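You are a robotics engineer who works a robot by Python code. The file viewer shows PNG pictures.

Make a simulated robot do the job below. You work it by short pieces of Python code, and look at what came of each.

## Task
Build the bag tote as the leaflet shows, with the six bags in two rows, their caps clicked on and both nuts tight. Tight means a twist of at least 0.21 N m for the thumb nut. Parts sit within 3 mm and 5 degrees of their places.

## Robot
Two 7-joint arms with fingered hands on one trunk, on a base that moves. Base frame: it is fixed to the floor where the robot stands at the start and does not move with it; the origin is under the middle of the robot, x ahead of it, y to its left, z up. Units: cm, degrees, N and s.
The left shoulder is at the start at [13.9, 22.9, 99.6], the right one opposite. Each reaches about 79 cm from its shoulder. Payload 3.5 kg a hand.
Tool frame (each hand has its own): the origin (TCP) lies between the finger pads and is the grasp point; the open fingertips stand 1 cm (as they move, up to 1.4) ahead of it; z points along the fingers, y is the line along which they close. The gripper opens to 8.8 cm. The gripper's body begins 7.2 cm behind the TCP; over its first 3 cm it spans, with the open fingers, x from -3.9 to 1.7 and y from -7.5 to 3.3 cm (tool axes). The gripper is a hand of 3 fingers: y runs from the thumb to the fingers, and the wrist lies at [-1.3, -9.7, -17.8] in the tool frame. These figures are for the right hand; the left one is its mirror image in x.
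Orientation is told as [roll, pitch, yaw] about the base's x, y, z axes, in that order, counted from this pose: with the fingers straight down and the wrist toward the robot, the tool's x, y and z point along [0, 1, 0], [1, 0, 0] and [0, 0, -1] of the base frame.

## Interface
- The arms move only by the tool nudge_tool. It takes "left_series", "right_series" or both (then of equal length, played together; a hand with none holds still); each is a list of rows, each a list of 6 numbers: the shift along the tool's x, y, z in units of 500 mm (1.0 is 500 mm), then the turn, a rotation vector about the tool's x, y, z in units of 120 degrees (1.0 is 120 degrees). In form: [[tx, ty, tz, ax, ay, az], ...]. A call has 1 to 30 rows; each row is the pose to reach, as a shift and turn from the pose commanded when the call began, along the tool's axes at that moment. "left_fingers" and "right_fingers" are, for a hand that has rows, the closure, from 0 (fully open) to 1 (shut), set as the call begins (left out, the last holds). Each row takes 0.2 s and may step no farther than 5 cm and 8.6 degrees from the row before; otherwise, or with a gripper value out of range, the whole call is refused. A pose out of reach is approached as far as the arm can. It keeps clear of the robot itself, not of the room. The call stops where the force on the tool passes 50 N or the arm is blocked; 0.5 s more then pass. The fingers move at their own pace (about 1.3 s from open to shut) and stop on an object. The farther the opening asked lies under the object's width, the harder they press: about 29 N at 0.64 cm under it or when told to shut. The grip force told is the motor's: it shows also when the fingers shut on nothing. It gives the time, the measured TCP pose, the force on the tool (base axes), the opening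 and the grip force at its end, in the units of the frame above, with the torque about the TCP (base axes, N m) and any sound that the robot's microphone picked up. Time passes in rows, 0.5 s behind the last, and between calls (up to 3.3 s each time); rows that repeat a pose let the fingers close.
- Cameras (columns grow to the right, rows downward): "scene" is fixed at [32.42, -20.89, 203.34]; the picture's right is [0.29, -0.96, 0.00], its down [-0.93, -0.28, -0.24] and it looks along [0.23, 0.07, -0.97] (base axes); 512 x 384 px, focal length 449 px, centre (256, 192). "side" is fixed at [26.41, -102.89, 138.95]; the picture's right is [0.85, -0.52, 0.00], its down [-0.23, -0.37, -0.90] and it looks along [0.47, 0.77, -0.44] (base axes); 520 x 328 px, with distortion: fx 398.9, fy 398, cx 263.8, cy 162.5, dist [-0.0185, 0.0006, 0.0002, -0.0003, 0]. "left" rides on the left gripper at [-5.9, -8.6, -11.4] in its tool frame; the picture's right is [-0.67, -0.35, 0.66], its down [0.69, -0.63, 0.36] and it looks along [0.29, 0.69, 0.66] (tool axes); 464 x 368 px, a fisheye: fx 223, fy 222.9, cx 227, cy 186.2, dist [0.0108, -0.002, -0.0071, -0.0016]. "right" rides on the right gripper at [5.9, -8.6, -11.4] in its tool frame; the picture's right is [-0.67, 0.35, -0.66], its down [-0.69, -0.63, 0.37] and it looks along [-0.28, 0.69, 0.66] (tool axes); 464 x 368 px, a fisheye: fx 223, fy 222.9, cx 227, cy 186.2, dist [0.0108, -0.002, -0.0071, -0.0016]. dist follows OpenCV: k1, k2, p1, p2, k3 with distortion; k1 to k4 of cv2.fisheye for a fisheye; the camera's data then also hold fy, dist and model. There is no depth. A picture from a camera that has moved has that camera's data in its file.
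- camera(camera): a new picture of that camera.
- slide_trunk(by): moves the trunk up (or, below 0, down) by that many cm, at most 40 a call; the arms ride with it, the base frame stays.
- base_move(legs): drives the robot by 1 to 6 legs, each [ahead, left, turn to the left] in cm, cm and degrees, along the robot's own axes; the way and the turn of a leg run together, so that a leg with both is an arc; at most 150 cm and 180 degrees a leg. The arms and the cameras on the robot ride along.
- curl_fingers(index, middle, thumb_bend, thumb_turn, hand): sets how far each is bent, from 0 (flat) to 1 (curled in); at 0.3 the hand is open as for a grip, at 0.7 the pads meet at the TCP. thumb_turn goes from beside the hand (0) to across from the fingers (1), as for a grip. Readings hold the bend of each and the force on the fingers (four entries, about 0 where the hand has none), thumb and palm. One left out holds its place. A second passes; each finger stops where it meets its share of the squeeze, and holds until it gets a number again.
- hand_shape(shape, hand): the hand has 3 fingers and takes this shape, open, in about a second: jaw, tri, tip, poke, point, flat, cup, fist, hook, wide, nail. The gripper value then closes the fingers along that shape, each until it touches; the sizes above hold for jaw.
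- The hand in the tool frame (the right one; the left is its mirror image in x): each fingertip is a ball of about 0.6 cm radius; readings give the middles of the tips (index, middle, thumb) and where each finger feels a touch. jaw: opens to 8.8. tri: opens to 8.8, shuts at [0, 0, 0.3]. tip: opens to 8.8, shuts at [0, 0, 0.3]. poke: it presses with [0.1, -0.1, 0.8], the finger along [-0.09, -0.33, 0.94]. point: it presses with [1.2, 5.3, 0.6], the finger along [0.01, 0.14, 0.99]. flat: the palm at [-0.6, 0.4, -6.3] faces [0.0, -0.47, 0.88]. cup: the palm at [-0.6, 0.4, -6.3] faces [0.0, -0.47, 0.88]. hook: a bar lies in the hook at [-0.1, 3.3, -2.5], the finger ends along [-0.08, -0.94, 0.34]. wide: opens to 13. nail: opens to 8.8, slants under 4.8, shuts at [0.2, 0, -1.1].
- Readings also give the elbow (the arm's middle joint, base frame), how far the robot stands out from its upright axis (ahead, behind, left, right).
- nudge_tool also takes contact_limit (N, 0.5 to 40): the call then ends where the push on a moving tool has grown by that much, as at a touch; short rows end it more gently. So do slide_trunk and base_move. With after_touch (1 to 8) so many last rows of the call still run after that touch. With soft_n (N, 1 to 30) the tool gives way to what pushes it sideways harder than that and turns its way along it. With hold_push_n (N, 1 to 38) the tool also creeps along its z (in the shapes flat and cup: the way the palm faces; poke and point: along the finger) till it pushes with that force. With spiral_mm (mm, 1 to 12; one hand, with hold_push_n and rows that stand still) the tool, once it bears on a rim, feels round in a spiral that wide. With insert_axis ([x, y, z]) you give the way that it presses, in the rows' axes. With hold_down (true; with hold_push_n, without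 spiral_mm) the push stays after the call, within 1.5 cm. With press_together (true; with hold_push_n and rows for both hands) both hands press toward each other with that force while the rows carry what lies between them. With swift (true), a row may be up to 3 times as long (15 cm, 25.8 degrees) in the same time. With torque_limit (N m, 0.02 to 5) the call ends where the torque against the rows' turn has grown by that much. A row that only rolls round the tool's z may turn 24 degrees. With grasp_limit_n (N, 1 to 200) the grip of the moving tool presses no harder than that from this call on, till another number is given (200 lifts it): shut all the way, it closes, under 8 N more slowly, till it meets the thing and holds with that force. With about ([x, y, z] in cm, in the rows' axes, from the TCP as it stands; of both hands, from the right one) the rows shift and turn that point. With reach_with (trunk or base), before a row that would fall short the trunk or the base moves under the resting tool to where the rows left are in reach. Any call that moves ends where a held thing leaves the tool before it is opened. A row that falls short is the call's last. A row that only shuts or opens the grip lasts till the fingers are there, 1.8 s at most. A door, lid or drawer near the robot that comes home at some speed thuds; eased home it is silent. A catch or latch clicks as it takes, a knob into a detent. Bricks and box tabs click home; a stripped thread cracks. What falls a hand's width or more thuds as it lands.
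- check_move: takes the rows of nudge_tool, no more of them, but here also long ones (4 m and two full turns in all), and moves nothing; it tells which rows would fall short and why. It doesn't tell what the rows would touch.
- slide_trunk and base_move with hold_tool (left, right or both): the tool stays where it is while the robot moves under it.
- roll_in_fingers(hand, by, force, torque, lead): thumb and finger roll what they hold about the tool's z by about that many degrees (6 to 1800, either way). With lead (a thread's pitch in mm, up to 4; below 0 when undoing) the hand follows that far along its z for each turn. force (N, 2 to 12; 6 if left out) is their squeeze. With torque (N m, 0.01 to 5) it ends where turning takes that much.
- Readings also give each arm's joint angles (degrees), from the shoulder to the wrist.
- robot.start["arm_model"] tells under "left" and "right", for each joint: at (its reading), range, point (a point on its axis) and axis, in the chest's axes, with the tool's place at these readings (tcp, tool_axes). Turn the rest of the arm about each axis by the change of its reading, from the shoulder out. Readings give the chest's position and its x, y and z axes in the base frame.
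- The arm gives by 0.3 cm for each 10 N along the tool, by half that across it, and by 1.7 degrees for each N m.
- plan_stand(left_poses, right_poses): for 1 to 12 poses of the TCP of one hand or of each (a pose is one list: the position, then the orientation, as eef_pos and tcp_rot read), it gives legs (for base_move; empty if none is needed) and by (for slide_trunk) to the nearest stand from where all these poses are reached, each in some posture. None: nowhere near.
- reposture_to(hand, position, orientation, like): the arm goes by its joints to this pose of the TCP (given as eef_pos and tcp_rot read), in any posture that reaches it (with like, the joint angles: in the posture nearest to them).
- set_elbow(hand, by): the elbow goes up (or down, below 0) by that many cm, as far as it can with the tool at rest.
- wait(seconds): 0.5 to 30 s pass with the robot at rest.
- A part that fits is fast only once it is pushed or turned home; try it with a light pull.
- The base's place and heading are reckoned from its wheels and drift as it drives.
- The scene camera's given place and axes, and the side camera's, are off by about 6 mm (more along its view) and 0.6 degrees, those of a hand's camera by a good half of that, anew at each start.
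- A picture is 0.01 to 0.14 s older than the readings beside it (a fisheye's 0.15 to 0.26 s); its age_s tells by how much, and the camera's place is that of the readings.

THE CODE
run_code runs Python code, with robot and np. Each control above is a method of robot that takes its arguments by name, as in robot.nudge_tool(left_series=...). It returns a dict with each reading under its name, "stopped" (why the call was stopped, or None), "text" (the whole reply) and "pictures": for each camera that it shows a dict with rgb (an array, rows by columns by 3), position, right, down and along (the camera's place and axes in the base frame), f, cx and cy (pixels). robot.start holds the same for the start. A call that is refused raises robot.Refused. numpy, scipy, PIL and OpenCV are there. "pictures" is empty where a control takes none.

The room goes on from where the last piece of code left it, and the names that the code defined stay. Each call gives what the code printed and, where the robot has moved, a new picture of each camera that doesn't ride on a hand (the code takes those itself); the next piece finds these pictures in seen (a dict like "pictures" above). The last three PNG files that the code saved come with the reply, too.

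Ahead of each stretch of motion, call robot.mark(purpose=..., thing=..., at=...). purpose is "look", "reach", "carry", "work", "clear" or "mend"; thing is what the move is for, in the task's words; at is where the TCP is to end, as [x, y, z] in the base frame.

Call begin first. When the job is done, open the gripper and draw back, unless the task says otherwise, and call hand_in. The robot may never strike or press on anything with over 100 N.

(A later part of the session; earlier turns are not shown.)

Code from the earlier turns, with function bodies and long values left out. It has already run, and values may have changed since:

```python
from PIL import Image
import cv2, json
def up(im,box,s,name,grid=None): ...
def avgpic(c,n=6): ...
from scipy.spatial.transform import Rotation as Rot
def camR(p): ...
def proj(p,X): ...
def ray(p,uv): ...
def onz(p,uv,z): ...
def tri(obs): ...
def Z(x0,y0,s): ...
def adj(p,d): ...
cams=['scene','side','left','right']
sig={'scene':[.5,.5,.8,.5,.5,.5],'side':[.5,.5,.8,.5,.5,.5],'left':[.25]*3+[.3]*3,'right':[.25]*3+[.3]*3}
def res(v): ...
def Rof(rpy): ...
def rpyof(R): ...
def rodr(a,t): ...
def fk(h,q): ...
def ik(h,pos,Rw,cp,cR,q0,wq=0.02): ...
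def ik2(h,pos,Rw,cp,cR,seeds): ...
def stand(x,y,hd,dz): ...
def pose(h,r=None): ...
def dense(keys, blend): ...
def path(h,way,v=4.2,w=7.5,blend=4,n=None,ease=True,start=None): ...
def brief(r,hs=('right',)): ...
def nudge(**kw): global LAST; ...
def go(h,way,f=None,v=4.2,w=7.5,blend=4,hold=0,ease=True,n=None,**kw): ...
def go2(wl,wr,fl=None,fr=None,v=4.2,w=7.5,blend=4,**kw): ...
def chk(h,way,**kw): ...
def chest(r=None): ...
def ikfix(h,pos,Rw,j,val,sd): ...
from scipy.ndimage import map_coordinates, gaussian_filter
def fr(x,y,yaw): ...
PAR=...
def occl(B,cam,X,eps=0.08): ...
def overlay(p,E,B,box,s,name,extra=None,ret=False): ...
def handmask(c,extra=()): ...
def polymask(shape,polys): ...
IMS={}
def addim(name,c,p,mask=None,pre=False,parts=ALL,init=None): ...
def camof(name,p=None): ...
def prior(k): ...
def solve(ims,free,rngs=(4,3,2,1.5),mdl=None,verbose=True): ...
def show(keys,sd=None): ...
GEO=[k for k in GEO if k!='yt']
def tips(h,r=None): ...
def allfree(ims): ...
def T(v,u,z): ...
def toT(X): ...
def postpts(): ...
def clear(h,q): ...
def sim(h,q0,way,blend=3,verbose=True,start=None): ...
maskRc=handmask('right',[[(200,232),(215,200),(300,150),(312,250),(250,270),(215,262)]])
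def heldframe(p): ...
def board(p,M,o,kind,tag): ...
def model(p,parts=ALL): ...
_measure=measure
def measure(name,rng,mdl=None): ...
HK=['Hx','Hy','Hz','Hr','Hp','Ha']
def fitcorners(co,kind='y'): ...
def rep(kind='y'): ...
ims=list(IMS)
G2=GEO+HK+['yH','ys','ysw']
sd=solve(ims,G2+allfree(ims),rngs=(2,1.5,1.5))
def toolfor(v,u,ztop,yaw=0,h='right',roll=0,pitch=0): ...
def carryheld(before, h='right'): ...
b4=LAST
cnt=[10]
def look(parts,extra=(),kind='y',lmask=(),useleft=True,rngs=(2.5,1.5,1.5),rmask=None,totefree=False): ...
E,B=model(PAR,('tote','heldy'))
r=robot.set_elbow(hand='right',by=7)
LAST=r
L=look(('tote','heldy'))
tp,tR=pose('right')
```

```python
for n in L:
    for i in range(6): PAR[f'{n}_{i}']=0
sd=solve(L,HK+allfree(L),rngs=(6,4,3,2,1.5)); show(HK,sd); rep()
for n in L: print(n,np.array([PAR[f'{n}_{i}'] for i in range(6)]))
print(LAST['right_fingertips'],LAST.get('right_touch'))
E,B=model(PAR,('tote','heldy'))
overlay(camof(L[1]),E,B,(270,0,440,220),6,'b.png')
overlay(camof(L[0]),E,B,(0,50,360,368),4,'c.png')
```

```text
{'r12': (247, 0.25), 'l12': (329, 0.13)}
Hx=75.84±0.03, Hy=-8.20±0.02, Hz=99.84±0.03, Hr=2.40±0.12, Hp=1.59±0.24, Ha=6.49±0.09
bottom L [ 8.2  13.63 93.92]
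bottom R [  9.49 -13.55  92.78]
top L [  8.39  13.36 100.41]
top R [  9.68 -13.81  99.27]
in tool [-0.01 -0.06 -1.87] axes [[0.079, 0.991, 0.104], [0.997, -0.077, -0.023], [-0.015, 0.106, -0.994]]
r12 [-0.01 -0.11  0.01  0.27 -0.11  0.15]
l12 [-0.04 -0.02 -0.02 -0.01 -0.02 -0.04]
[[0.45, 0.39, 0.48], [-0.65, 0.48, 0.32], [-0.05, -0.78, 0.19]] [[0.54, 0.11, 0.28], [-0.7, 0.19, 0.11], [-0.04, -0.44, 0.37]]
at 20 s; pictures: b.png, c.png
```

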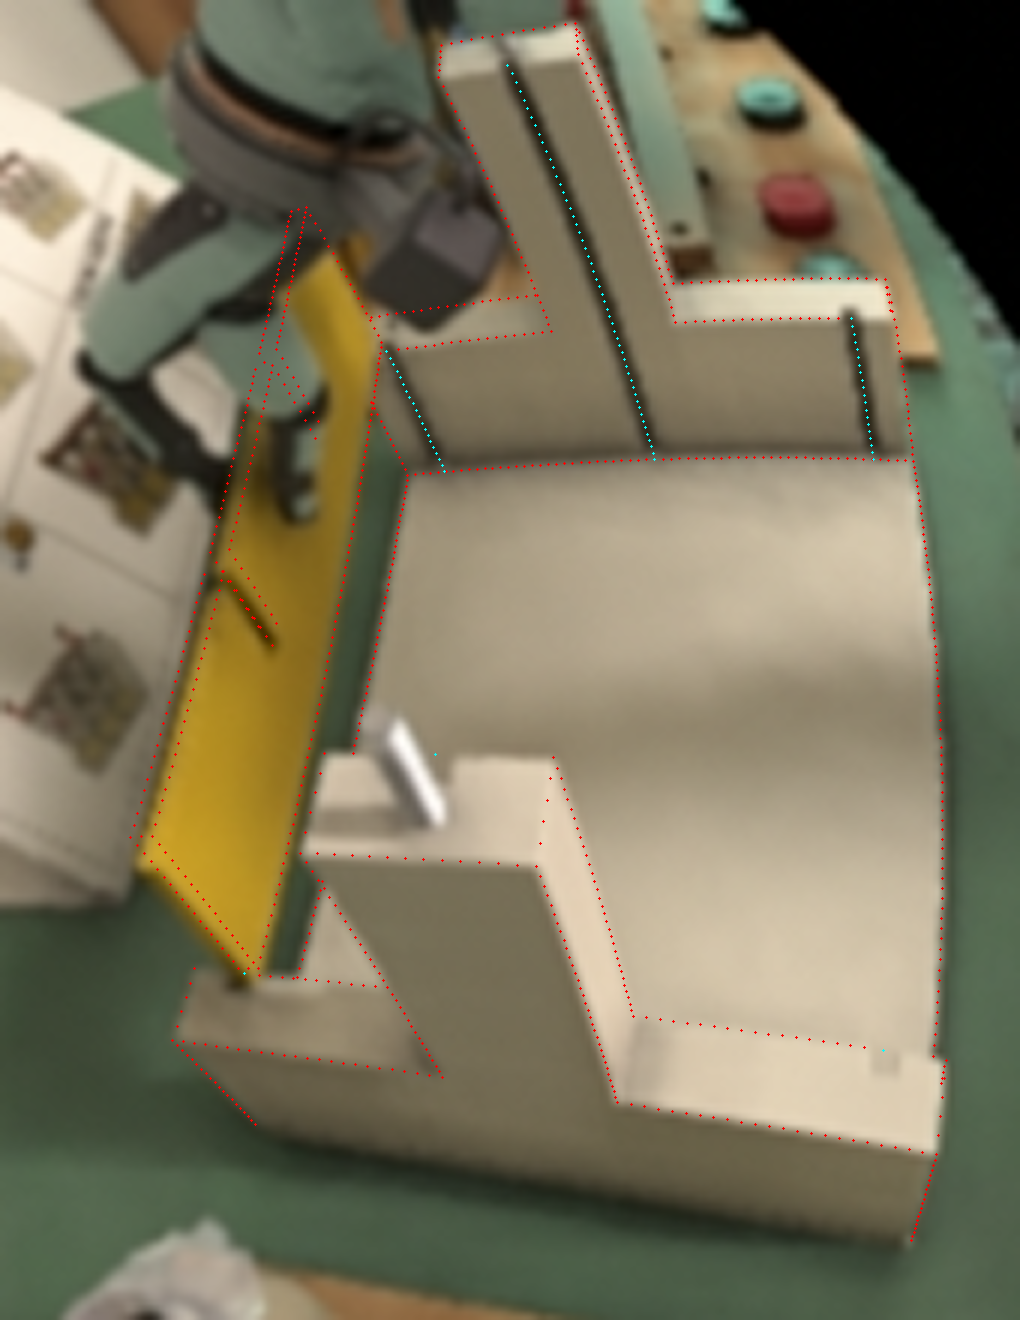

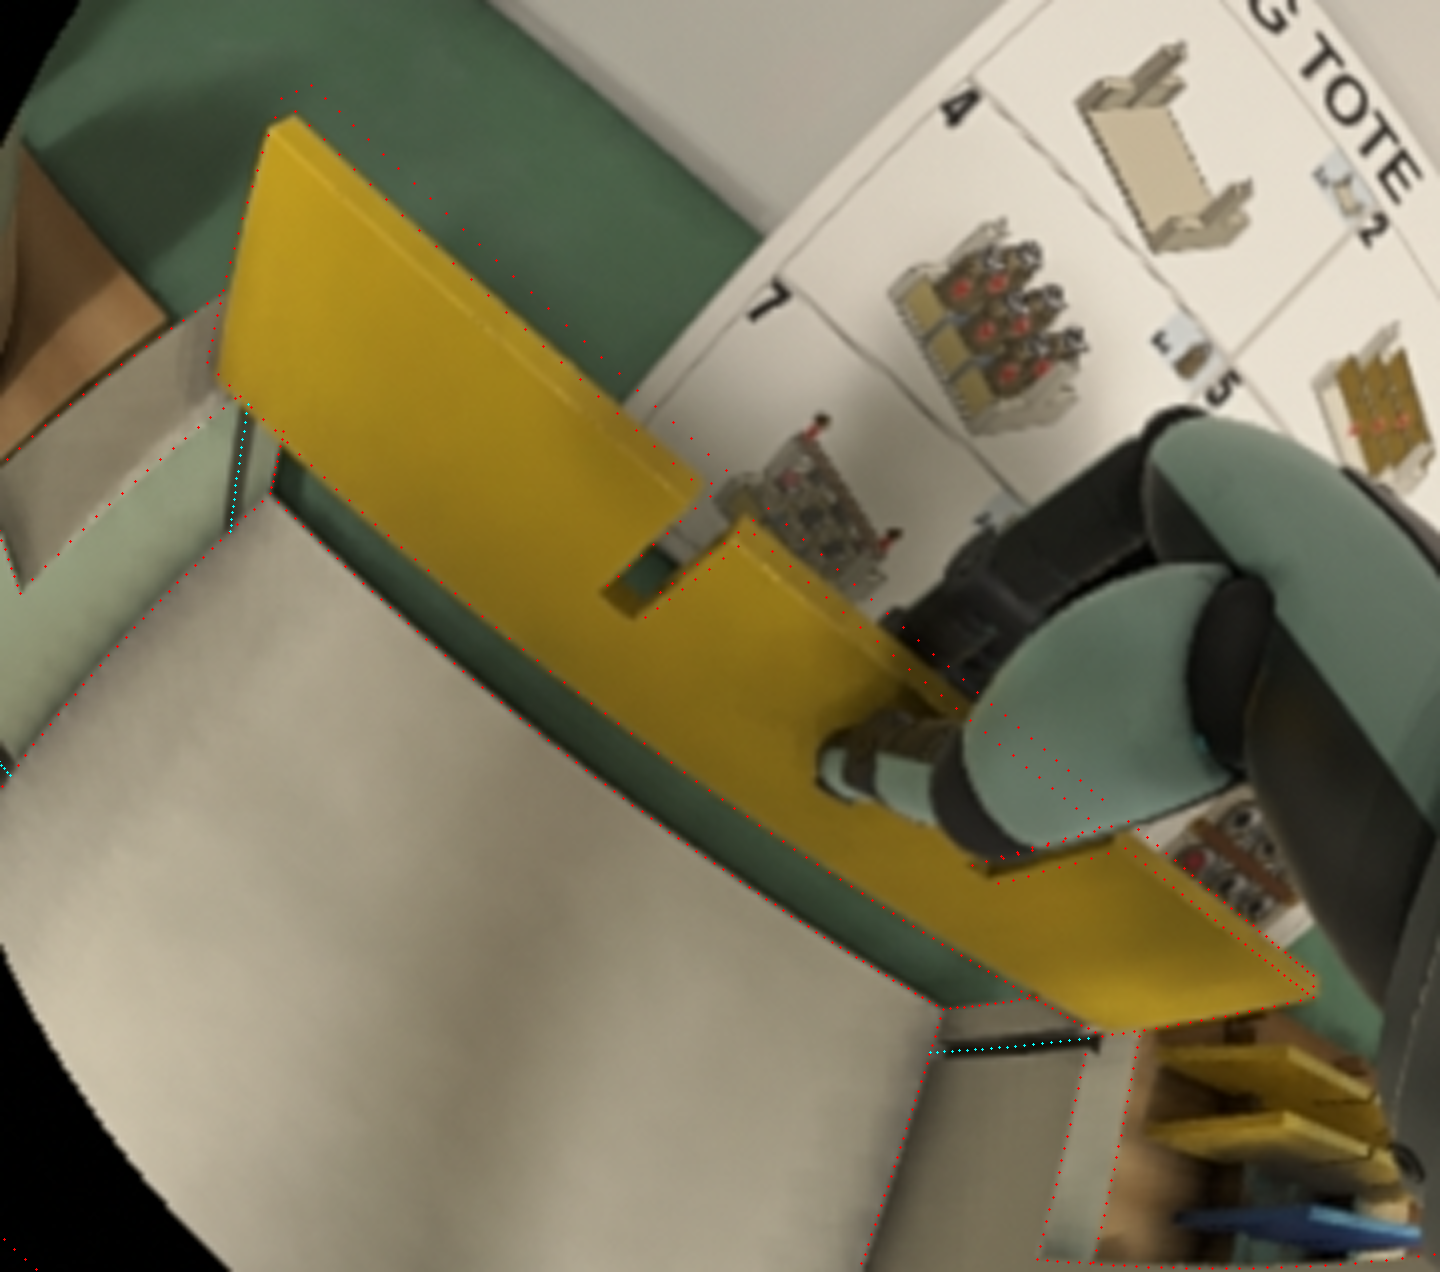

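```python
SILONLY=[False]
def measure(name,rng,mdl=None):
    m=_measure(name,rng,mdl); I=IMS[name]; q=camof(name); E,B=(mdl or model)(PAR,I['parts']); keep=np.ones(len(m),bool)
    for ei in set(m[:,0].astype(int)):
        A,Bb,kind,tag=E[ei]
        if SILONLY[0] and tag!='held': keep[m[:,0]==ei]=False; continue
        if kind!='h': continue
        idx=np.where(m[:,0]==ei)[0]; X=A+(Bb-A)*m[idx,1:2]; vd=X-q['position']; vd/=np.linalg.norm(vd,axis=1)[:,None]
        own=[b for b in B if np.all((A-b[1])@b[0]>np.array(b[2])-.01)&np.all((A-b[1])@b[0]<np.array(b[3])+.01)]
        sil=~occl([b for b in B if b[1] is own[0][1]],q['position'],X+vd*2,eps=0.005)
        wpx=np.abs(((proj(q,X+own[0][0][:,0]*0.55)-proj(q,X))*m[idx,4:6]).sum(1))
        keep[idx]=sil|((wpx>4.5)&(not SILONLY[0]))
    return m[keep]
def likeli(rgb,kind):
    f=rgb.astype(float)+4; R,G,Bl=f[...,0],f[...,1],f[...,2]
    if kind=='y': l=np.clip((np.minimum(R,G*1.2)-Bl)/np.maximum(R,G)-0.35,0,0.35)/0.35*(G<R*0.98)
    elif kind=='b': l=np.clip((Bl-R)/Bl-0.1,0,0.4)/0.4
    return np.stack([gaussian_filter(l*150,0.8)]*3,-1)
def fitheld(L,kind='y',totefree=False,big=(7,5,3,2)):
    for n in L:
        for i in range(6): PAR[f'{n}_{i}']=0
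    keep={n:IMS[n]['f'] for n in L}
    for n in L: IMS[n]['f']=likeli(IMS[n]['p']['rgb'],kind)
    SILONLY[0]=True
    try: solve(L,HK,rngs=big)
    finally:
        SILONLY[0]=False
        for n in L: IMS[n]['f']=keep[n]
    show(HK)
    sd=solve(L,HK+allfree(L)+(['tx','ty','tyaw'] if totefree else []),rngs=(2,1.5,1.5)); show(HK+['tx','ty','tyaw'],sd)
    for n in L: print(n,np.array([PAR[f'{n}_{i}'] for i in range(6)]))
PAR.update(Hx=75.84,Hy=-8.05,Hz=99.6,Hr=0,Hp=0,Ha=5.5)
fitheld(L); rep()
E,B=model(PAR,('tote','heldy'))
overlay(camof(L[1]),E,B,(270,0,440,220),6,'b.png')
overlay(camof(L[0]),E,B,(0,50,360,368),4,'c.png')
```

```text
{'r12': (118, 0.24), 'l12': (39, 0.64)}
Hx=75.59, Hy=-8.17, Hz=99.66, Hr=-0.39, Hp=-0.40, Ha=5.54
{'r12': (272, 0.18), 'l12': (328, 0.12)}
Hx=75.79±0.02, Hy=-8.19±0.02, Hz=99.55±0.03, Hr=0.57±0.10, Hp=-0.55±0.18, Ha=6.26±0.08, tx=66.81, ty=-8.56, tyaw=3.70
r12 [-0.02 -0.07  0.07  0.25 -0.08  0.13]
l12 [-0.04 -0.02 -0.02 -0.02 -0.02 -0.05]
bottom L [ 8.43 13.46 93.18]
bottom R [  9.65 -13.74  92.91]
top L [ 8.37 13.39 99.68]
top R [  9.59 -13.81  99.41]
in tool [-0.01 -0.14 -1.58] axes [[0.076, 0.995, 0.067], [0.997, -0.077, 0.009], [0.014, 0.066, -0.998]]
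at 20 s; pictures: b.png, c.png
```

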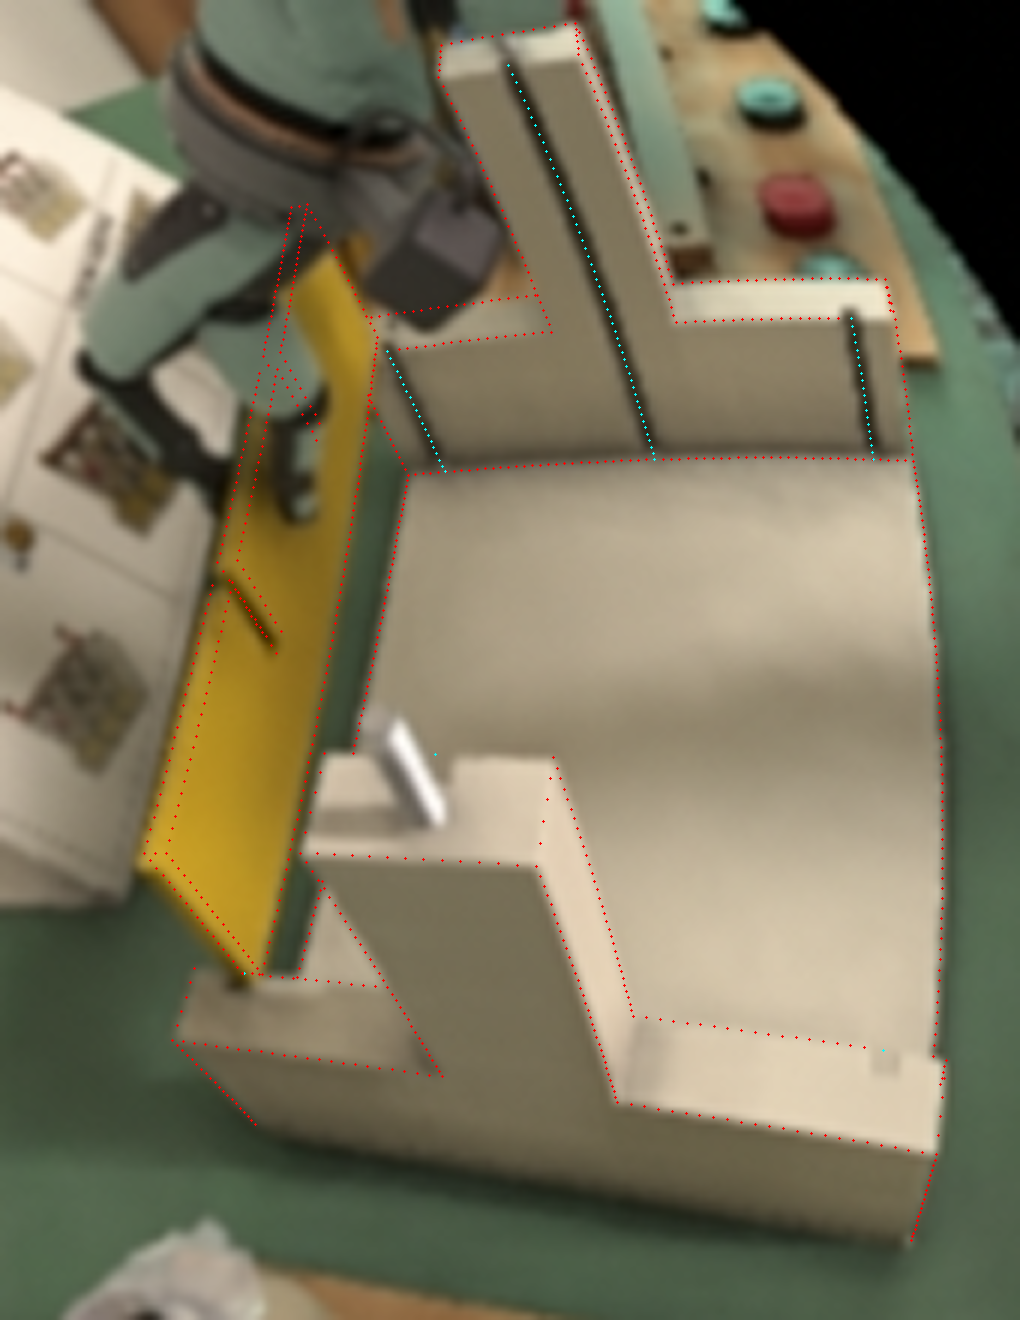

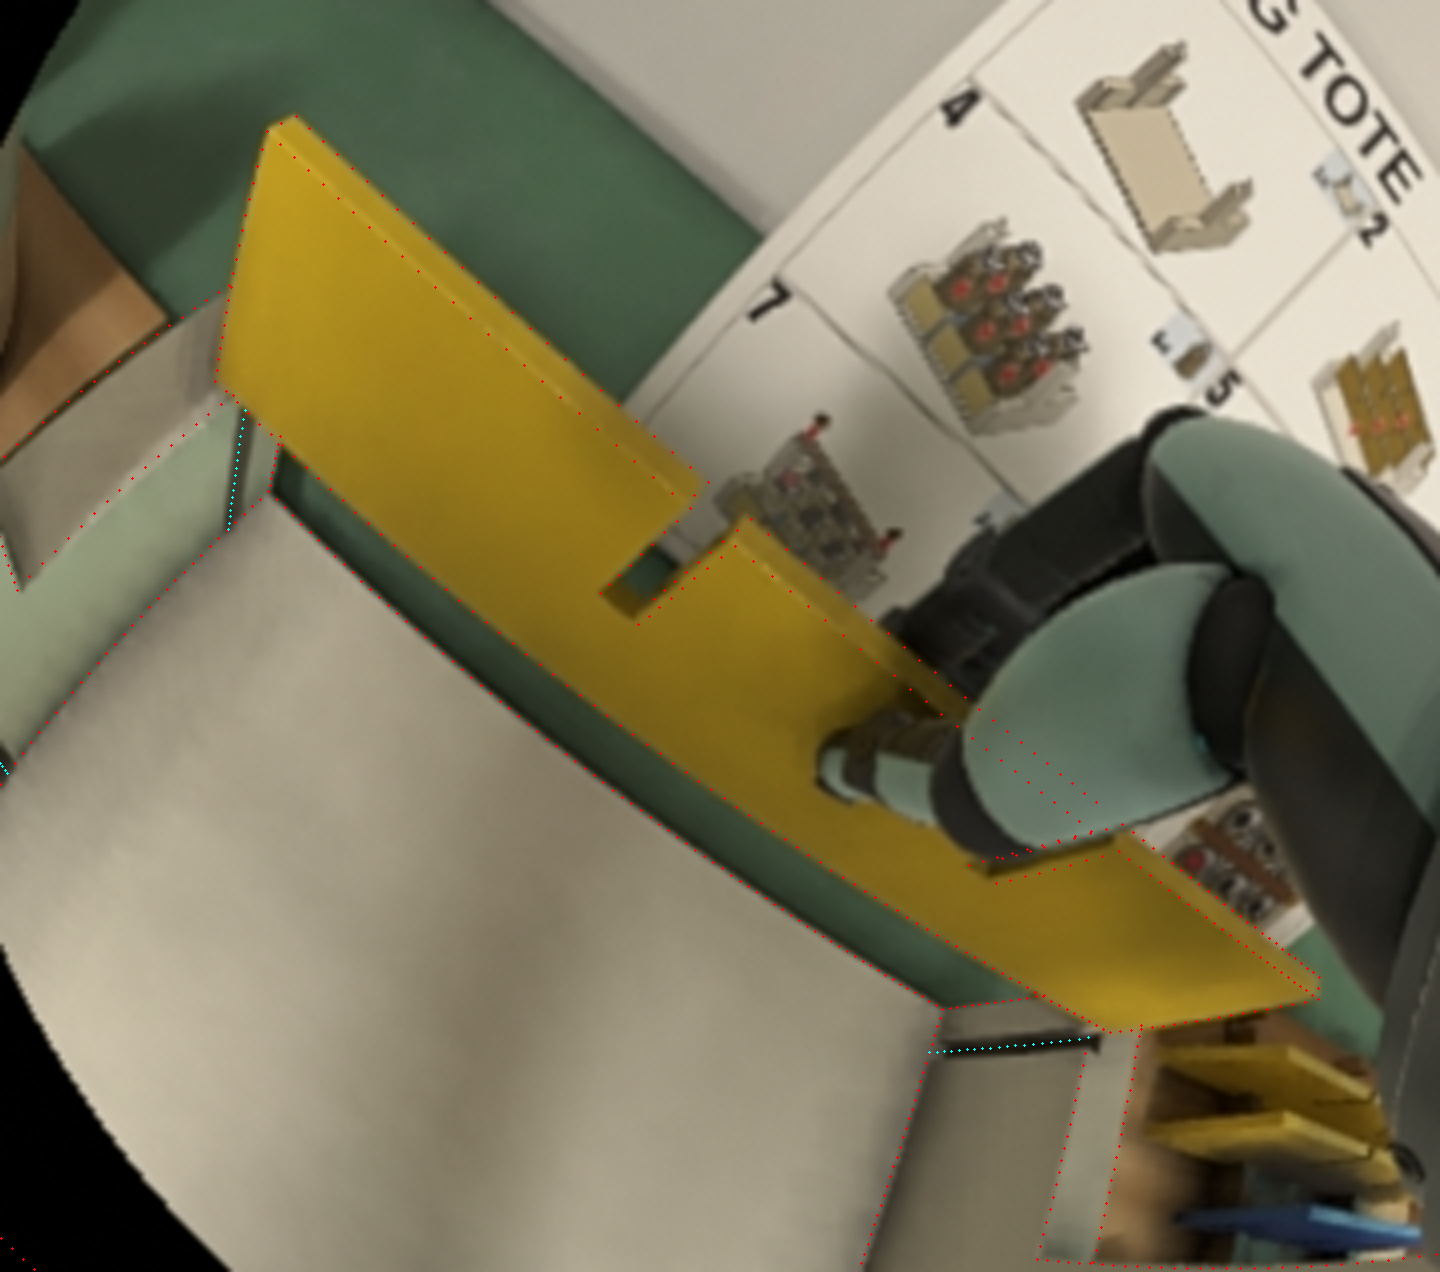

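```python
def look(parts,kind='y',useleft=True,rmask=None,totefree=False,big=(5,3,2),lextra=()):
    cnt[0]+=1; a,b=f'r{cnt[0]}',f'l{cnt[0]}'
    addim(a,'right',avgpic('right',3),mask=maskRc if rmask is None else rmask,parts=parts); L=[a]
    if useleft:
        addim(b,'left',avgpic('left',3),parts=parts); L.append(b)
        I=IMS[b]; q=camof(b); p,R=pose('right'); m=np.zeros((368,464),np.uint8)
        for c_,rad in [((0,-1.2,0),1.1),((0,-2.2,-2.5),1.5),((0,-3,-5.5),2.2),((0,1.5,-.5),1.6),((0,3,-3),2.2),((-1,1,-7),3),((-1,-3,-9),3.5),((-1.3,-7,-13),4.5),((-1.3,-10,-18),5),((5.9,-8.6,-11.4),2.5),((3,-8,-12),2)]:
            X=p+R@np.array(c_); d=np.linalg.norm(X-q['position']); u,v=proj(q,X)[0]; cv2.circle(m,(int(u),int(v)),int(rad/d*235),1,-1)
        I['mask']=I['mask']|(m>0)
    fitheld(L,kind,totefree,big)
    return L
def views(L,lb=(270,0,440,220),rb=(0,50,360,368)):
    E,B=model(PAR,IMS[L[0]]['parts'])
    a=overlay(camof(L[0]),E,B,rb,3,None,ret=True)
    if len(L)>1:
        b=overlay(camof(L[1]),E,B,lb,4,None,ret=True); H=max(a.shape[0],b.shape[0])
        a=np.hstack([np.pad(x,((0,H-x.shape[0]),(0,0),(0,0))) for x in (a,b)])
    Image.fromarray(a).save('v.png')
tp,tR=toolfor(9,0,PAR['zl']+0.3+PAR['yH']); print(tp,rpyof(tR))
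robot.mark(purpose='carry',thing='yellow board into the far grooves',at=list(tp))
b4=LAST; r=go('right',[(tp,tR)],v=1.2,w=3); carryheld(b4)
L=look(('tote','heldy')); rep(); views(L)
```

```text
[76.03 -7.95 97.84] [ 0.79 -3.79 -0.72]
t=20.9 stopped=None
 right: pos [76.15, -7.95, 98.04] rot [0.8, -3.7, -0.9] F [1.3, 0.5, -1.4] T [0.03, 0.0, 0.01] w 0.0 grip 28.4 ff [21.1, 8.1, 0.1, 0.1, 29.3, 0.0] q [111.1, 31.2, -81.1, 83.8, 89.5, -91.9, 110.0]
  >> right joints allow a turn about the tool's z of: [70.0, -120.0]
{'r13': (109, 0.17), 'l13': (45, 0.61)}
Hx=75.93, Hy=-7.81, Hz=99.38, Hr=-0.23, Hp=0.15, Ha=3.00
{'r13': (299, 0.19), 'l13': (322, 0.15)}
Hx=75.85±0.02, Hy=-7.81±0.02, Hz=99.40±0.02, Hr=-0.15±0.10, Hp=0.34±0.18, Ha=3.45±0.08, tx=66.81, ty=-8.56, tyaw=3.70
r13 [-0.05  0.03 -0.05  0.09 -0.22 -0.15]
l13 [ 0.02 -0.04 -0.06 -0.03  0.03  0.  ]
bottom L [ 9.09 13.75 92.86]
bottom R [  8.97 -13.47  92.93]
top L [ 9.13 13.77 99.36]
top R [  9.01 -13.46  99.44]
in tool [ 0.15 -0.21 -1.37] axes [[0.075, 0.995, 0.071], [0.997, -0.076, 0.012], [0.017, 0.07, -0.997]]
at 21 s; pictures: scene, side, v.png
```

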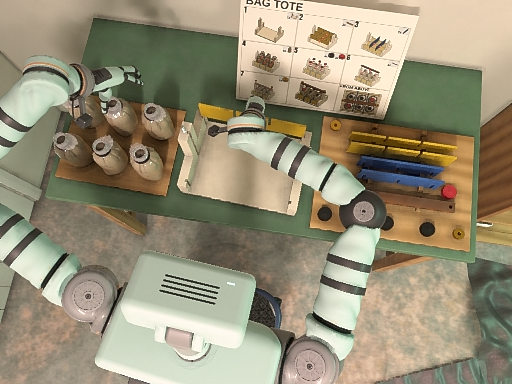

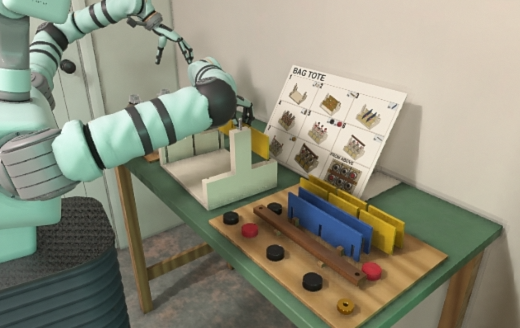

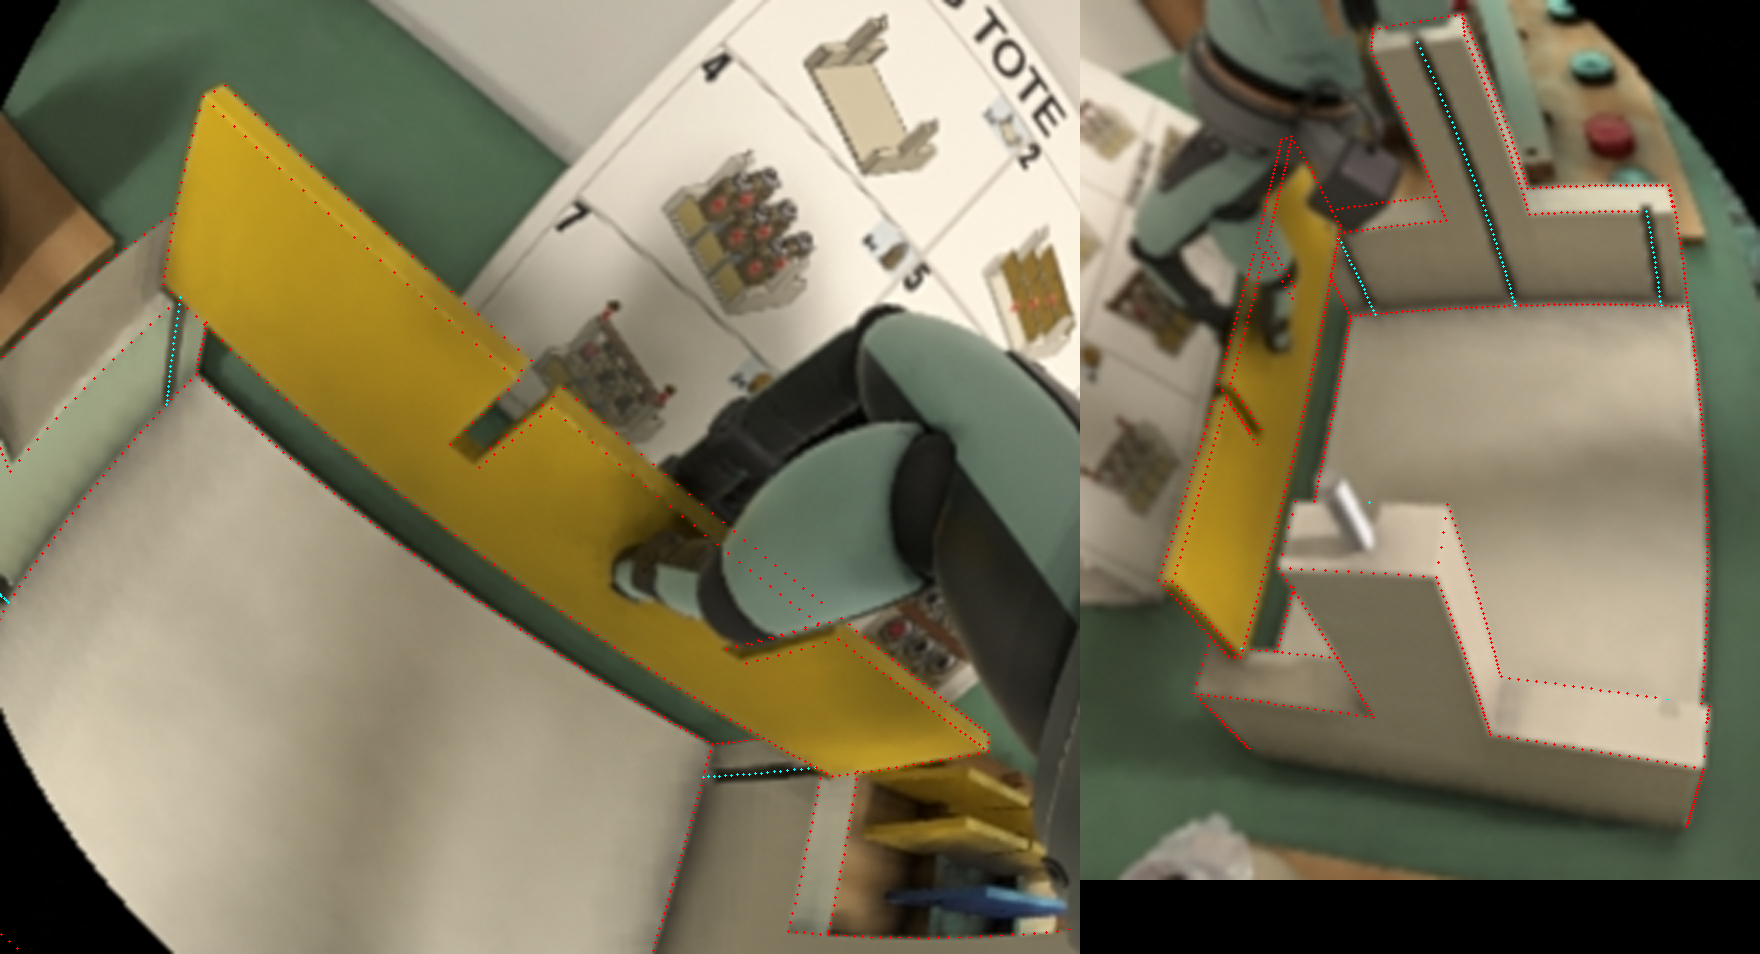

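```python
def rowsto(h,poses):
    p0,Ra=pose(h)
    return [[float(x) for x in list(Ra.T@(np.array(p)-p0)/50)+list(np.degrees(Rot.from_matrix(Ra.T@R).as_rotvec())/120)] for p,R in poses]
def depths(total,entry=0.8,s0=0.16,s1=0.5,tail=0.7,s2=0.2):
    d=[];x=0
    while x<total-1e-6:
        s=s0 if x<entry else (s1 if x<total-tail-s1*0.5 else s2); x=min(total,x+s); d.append(x)
    return d
def down(h,tp,tR,total,lim=4,**kw):
    ds=[0]+depths(total,**kw); assert len(ds)<=30,len(ds)
    return nudge(**{h+'_series':rowsto(h,[(tp-[0,0,d],tR) for d in ds])},contact_limit=lim)
tp,tR=toolfor(9,0,PAR['zl']+0.25+PAR['yH'])
robot.mark(purpose='work',thing='slide the yellow board down the far grooves',at=list(tp-[0,0,6.9]))
b4=LAST; r=down('right',tp,tR,7.0); carryheld(b4); rep(); print(r['right_elbow'],clear('right',r['right_joint angles']))
L=look(('tote','heldy')); rep(); views(L)
```

```text
t=25.9 stopped=stopped in row 21 (right hand): the force on the tool changed by as much as was asked; the commanded pose now lies on the row's line, as far along as the tool got
 right: pos [76.07, -8.0, 91.12] rot [1.1, -3.9, -0.7] F [-0.4, -0.2, 0.7] T [-0.02, 0.0, -0.01] w 0.0 grip 29.2 ff [22.5, 6.6, 0.0, 0.1, 29.2, 0.0] q [104.5, 29.4, -83.9, 85.0, 80.2, -87.3, 112.6]
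  >> right joints allow a turn about the tool's z of: [70.0, -120.0] | stopped in row 21 (right hand): the force on the tool changed by as much as was asked; the commanded pose now lies on the row's line, as far along as the tool got
bottom L [ 8.98 13.73 86.01]
bottom R [  8.96 -13.49  85.94]
top L [ 8.99 13.72 92.51]
top R [  8.98 -13.51  92.45]
in tool [ 0.15 -0.21 -1.37] axes [[0.075, 0.995, 0.071], [0.997, -0.076, 0.012], [0.017, 0.07, -0.997]]
[55.36, -36.7, 112.64] [10.5  7.4 12.4 12.3]
{'r14': (59, 0.14), 'l14': (20, 0.21)}
Hx=76.13, Hy=-8.15, Hz=92.63, Hr=0.75, Hp=0.06, Ha=4.50
{'r14': (163, 0.16), 'l14': (227, 0.1)}
Hx=75.77±0.08, Hy=-8.12±0.02, Hz=92.85±0.09, Hr=0.06±0.44, Hp=0.04±0.30, Ha=4.00±0.40, tx=66.81, ty=-8.56, tyaw=3.70
r14 [-0.08  0.04  0.01 -0.09 -0.08 -0.16]
l14 [ 0.03 -0.03 -0.01 -0.06  0.04 -0.01]
bottom L [ 8.9  13.48 86.36]
bottom R [  9.04 -13.74  86.33]
top L [ 8.9  13.48 92.86]
top R [  9.04 -13.75  92.83]
in tool [-0.09 -0.18 -1.75] axes [[0.081, 0.994, 0.07], [0.997, -0.082, 0.012], [0.018, 0.069, -0.997]]
at 26 s; pictures: scene, side, v.png
```

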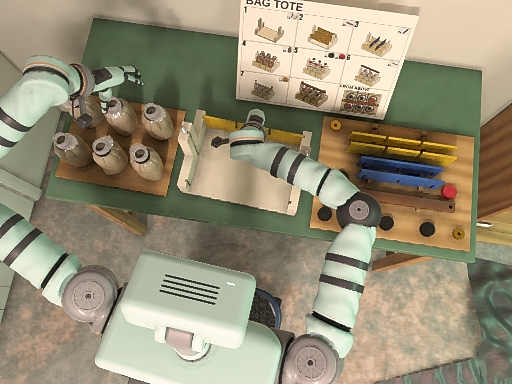

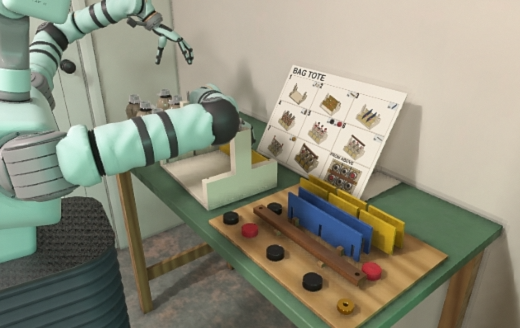

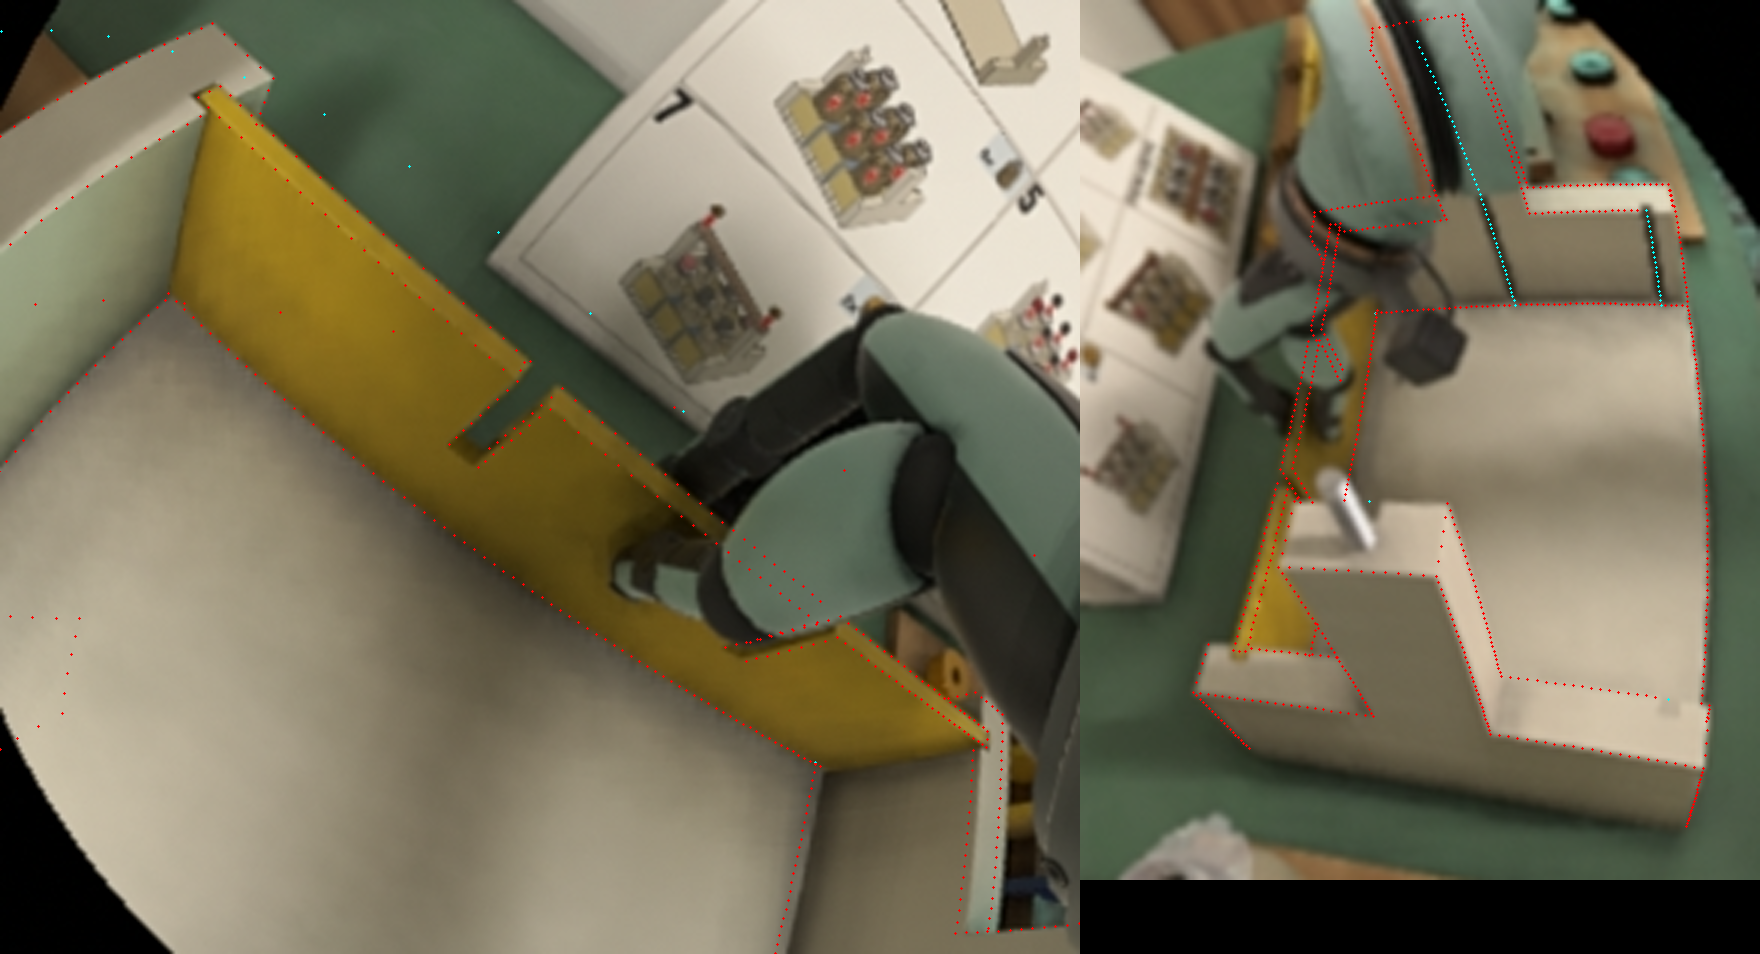

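```python
def release_go(h,way,f,v=4.2,w=7.5,blend=4,**kw):
    rows=[[0.0]*6]+path(h,way,v,w,blend)
    return nudge(**{h+'_series':rows,h+'_fingers':f},**kw)
p0,Ra=pose('right'); n='y2'
hov=[PAR[n+'x']+0.05,PAR[n+'y'],PAR['yz']+2.0]
way=[(p0+[0,0,11],Ra),([hov[0],hov[1]+3,102],[0,0,7.1]),(hov,[0,0,7.1])]
chk('right',way,blend=5); sim('right',LAST['right_joint angles'],way,blend=5)
robot.mark(purpose='reach',thing='second yellow board',at=hov)
r=release_go('right',way,0.8,blend=5); print(r['right_elbow'])
maskRh=handmask('right',[[(180,215),(230,195),(300,150),(312,250),(230,280),(185,250)]])
def look1(parts,free=(),c='right',mask=None,rngs=(3,2,1.5)):
    cnt[0]+=1; a=f'{c[0]}{cnt[0]}'; addim(a,c,avgpic(c,3),mask=mask,parts=parts)
    sd=solve([a],allfree([a])+list(free),rngs=rngs); print(a,np.array([PAR[f'{a}_{i}'] for i in range(6)]))
    if free: show(free,sd)
    return a
def truetcp(a,h='right'):
    # TCP pose as the picture tells it
    I=IMS[a]; p,R=pose(h); q0=adj(I['p'],np.array([PAR[f'{h}{i}'] for i in range(6)])); q=camof(a)
    D=camR(q)@camR(q0).T; return q['position']+D@(p-q0['position']),D@R
a=look1(('tray','y1','y2','b2','b1','leaf'),mask=maskRh); print(truetcp(a)[0],hov)
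views([a],rb=(0,60,400,368))
```

```text
right check: every row is in reach
right fingertips at the last pose, as now bent (base frame): [[84.1, -46.3, 94.1], [84.5, -47.8, 94.2], [82.9, -47.0, 94.2]]
[ 85.  70. -65.  71. 101. -65.  34.] elbow [ 46.17 -56.69 111.73] min clear [11.3  8.4  9.8  8.5] margin 53
t=31.1 stopped=None
 right: pos [83.86, -47.1, 94.42] rot [-0.1, -0.4, 7.1] F [0.1, -0.5, -0.7] T [0.01, 0.0, 0.01] w 1.74 grip 0.0 ff [0.0, 0.0, 0.0, 0.0, 0.0, 0.0] q [85.1, 70.4, -65.1, 72.8, 100.1, -65.2, 34.9]
  >> right joints allow a turn about the tool's z of: [100.0, -50.0]
[45.93, -57.08, 111.42]
{'r15': (324, 0.19)}
r15 [ 0.11  0.13  0.   -0.13  0.11 -0.08]
[ 83.82 -47.31  94.45] [np.float64(83.80170125379948), np.float64(-46.996138190994174), np.float64(94.44826150911796)]
at 31 s; pictures: scene, side, v.png
```

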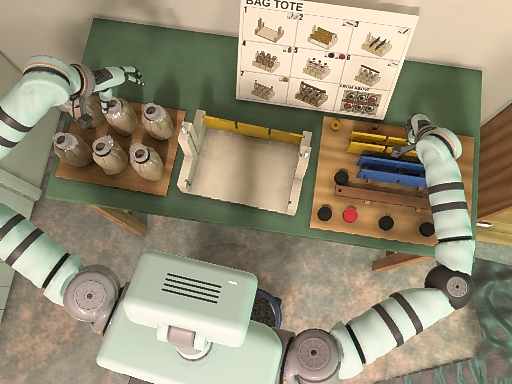

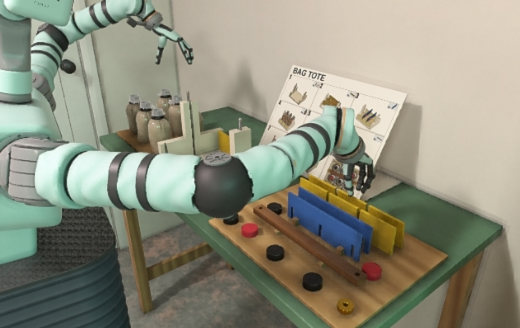

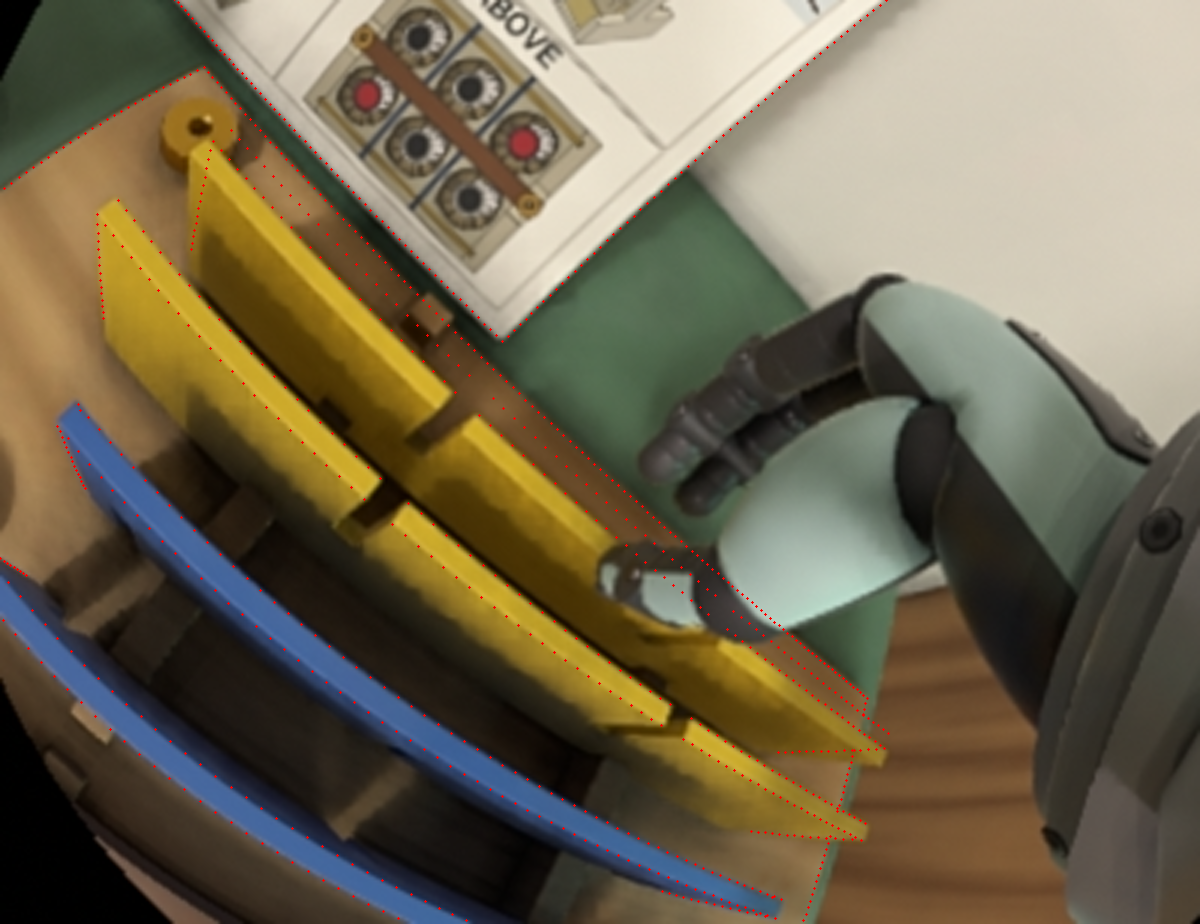

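```python
def prior(k):
    if k in('dx','dy'): return 0,0.4
    if k=='da': return 0,0.4
    for c in cams:
        if k[:-1]==c: return 0,sig[c][int(k[-1])]
    if '_' in k: return 0,(0.09 if int(k[-1])<3 else 0.13)
    return None
PAR['y2x']-=0.2
sd=solve([a],allfree([a])+['y2x','y2y','y2a'],rngs=(2.5,2,1.5)); show(['y2x','y2y','y2a'],sd); print(truetcp(a)[0],np.array([PAR[f'{a}_{i}'] for i in range(6)]))
views([a],rb=(0,60,400,368))
```

```text
{'r15': (330, 0.13)}
y2x=83.66±0.02, y2y=-46.74±0.06, y2a=7.19±0.12
[ 83.84 -47.39  94.44] [ 0.2   0.22  0.03 -0.04 -0.04 -0.04]
at 31 s; pictures: v.png
```

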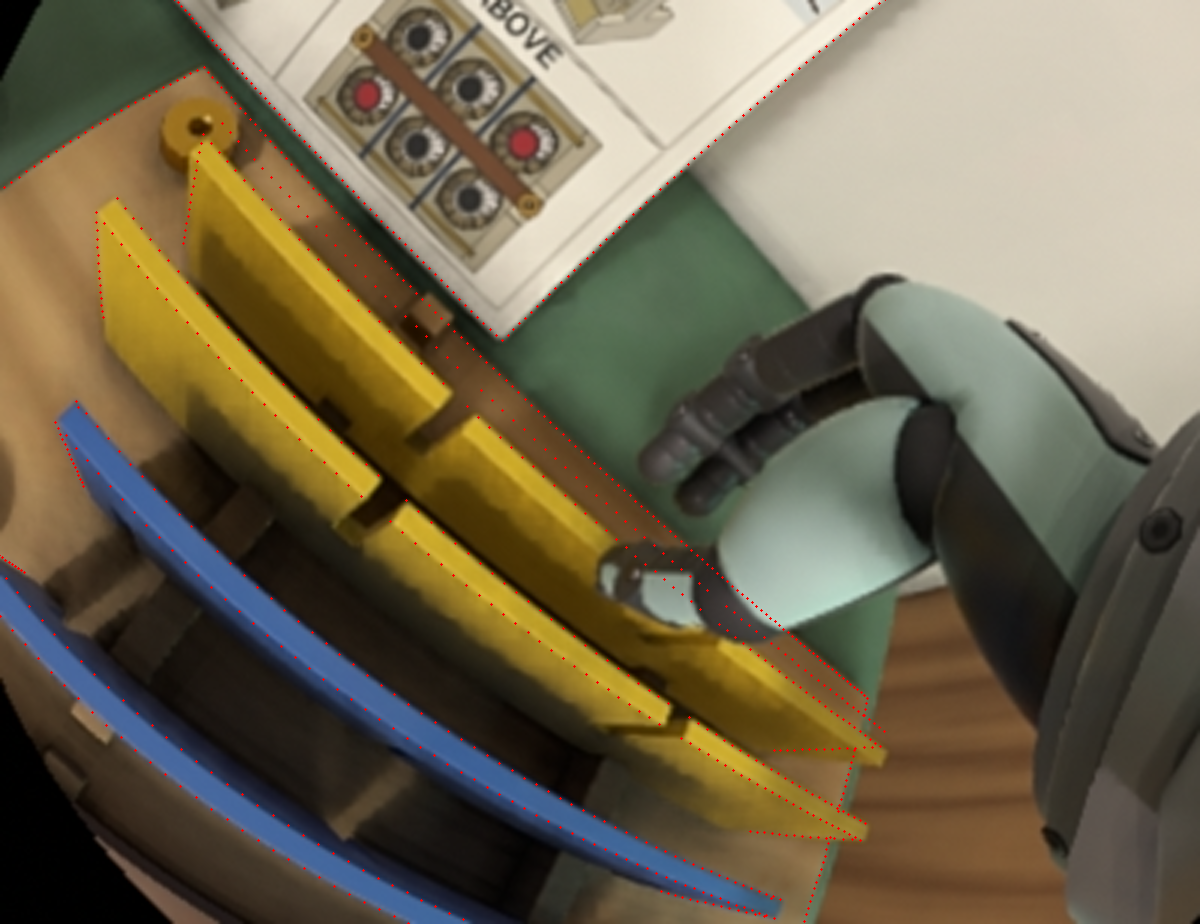

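```python
PAR.update(y2x=83.7,y2y=-47.0,y2a=7.15)
def grab(n,a,depth=1.5,du=0):
    pt,Rt=truetcp(a); p,R=pose('right')
    M,o=fr(PAR[n+'x'],PAR[n+'y'],PAR[n+'a']); tg=o+M@[0.1,du,PAR[n[0]+'z']-depth]
    D=Rof([0,0,PAR[n+'a']])@Rt.T; tg2=tg+(p-pt)
    robot.mark(purpose='reach',thing=('yellow' if n[0]=='y' else 'blue')+' board',at=list(tg))
    r=go('right',[(tg2+[0,0,depth+1.0],D@R),(tg2,D@R)],v=1.2,blend=0.5,contact_limit=5)
    if not r['stopped']: r=nudge(right_series=[[0]*6],right_fingers=1.0); print(r['right_fingertips'],r.get('right_touch'))
    return r
r=grab('y2',a)
p0,Ra=pose('right')
ztcp=106.6+1.8+5.0
way=[(p0+[0,0,12],Ra),(T(2,-27,ztcp+1),[0,0,5]),(T(0,-12,ztcp+1),[0,0,3.7]),(T(0,0,ztcp+1),[0,0,3.7]),(T(0,0,110.2),[0,0,3.7])]
for w_ in way: print(w_[0],toT(w_[0]))
sim('right',LAST['right_joint angles'],way+[(T(0,0,91.2),[0,0,3.7])])
```

```text
t=33.1 stopped=None
 right: pos [83.69, -46.64, 90.92] rot [0.1, 0.2, 7.2] F [0.1, 0.7, 0.0] T [-0.02, 0.0, 0.0] w 1.74 grip 0.0 ff [0.0, 0.1, 0.0, 0.0, 0.0, 0.0] q [81.9, 68.8, -65.5, 72.8, 97.3, -61.7, 35.1]
  >> right joints allow a turn about the tool's z of: [100.0, -50.0]
t=34.5 stopped=None
 right: pos [83.71, -46.64, 90.9] rot [0.2, 0.2, 7.2] F [0.2, -0.1, 0.4] T [-0.01, -0.03, -0.03] w 0.09 grip 29.4 ff [18.4, 9.1, 0.1, 0.0, 27.3, 0.1] q [81.9, 68.8, -65.5, 72.9, 97.2, -61.6, 35.1]
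  >> right joints allow a turn about the tool's z of: [100.0, -50.0]
[[0.59, 0.72, 0.26], [-0.81, 0.86, 0.36], [0.02, -0.45, 0.19]] [[0.47, 0.43, 0.29], [-0.82, 0.41, 0.24], [-0.07, -0.09, 0.19]]
[ 83.71 -46.64 102.9 ] [ 14.41 -39.09 102.9 ]
[ 70.55 -35.37 114.4 ] [  2.  -27.  114.4]
[ 67.58 -20.53 114.4 ] [ -0.  -12.  114.4]
[ 66.81  -8.56 114.4 ] [  0.    0.  114.4]
[ 66.81  -8.56 110.2 ] [  0.    0.  110.2]
[110.  35. -87. 105.  88. -93. 125.] elbow [ 54.9  -38.26 115.76] min clear [14.  11.6 12.9 12.8] margin 39
at 35 s; pictures: scene, side
```

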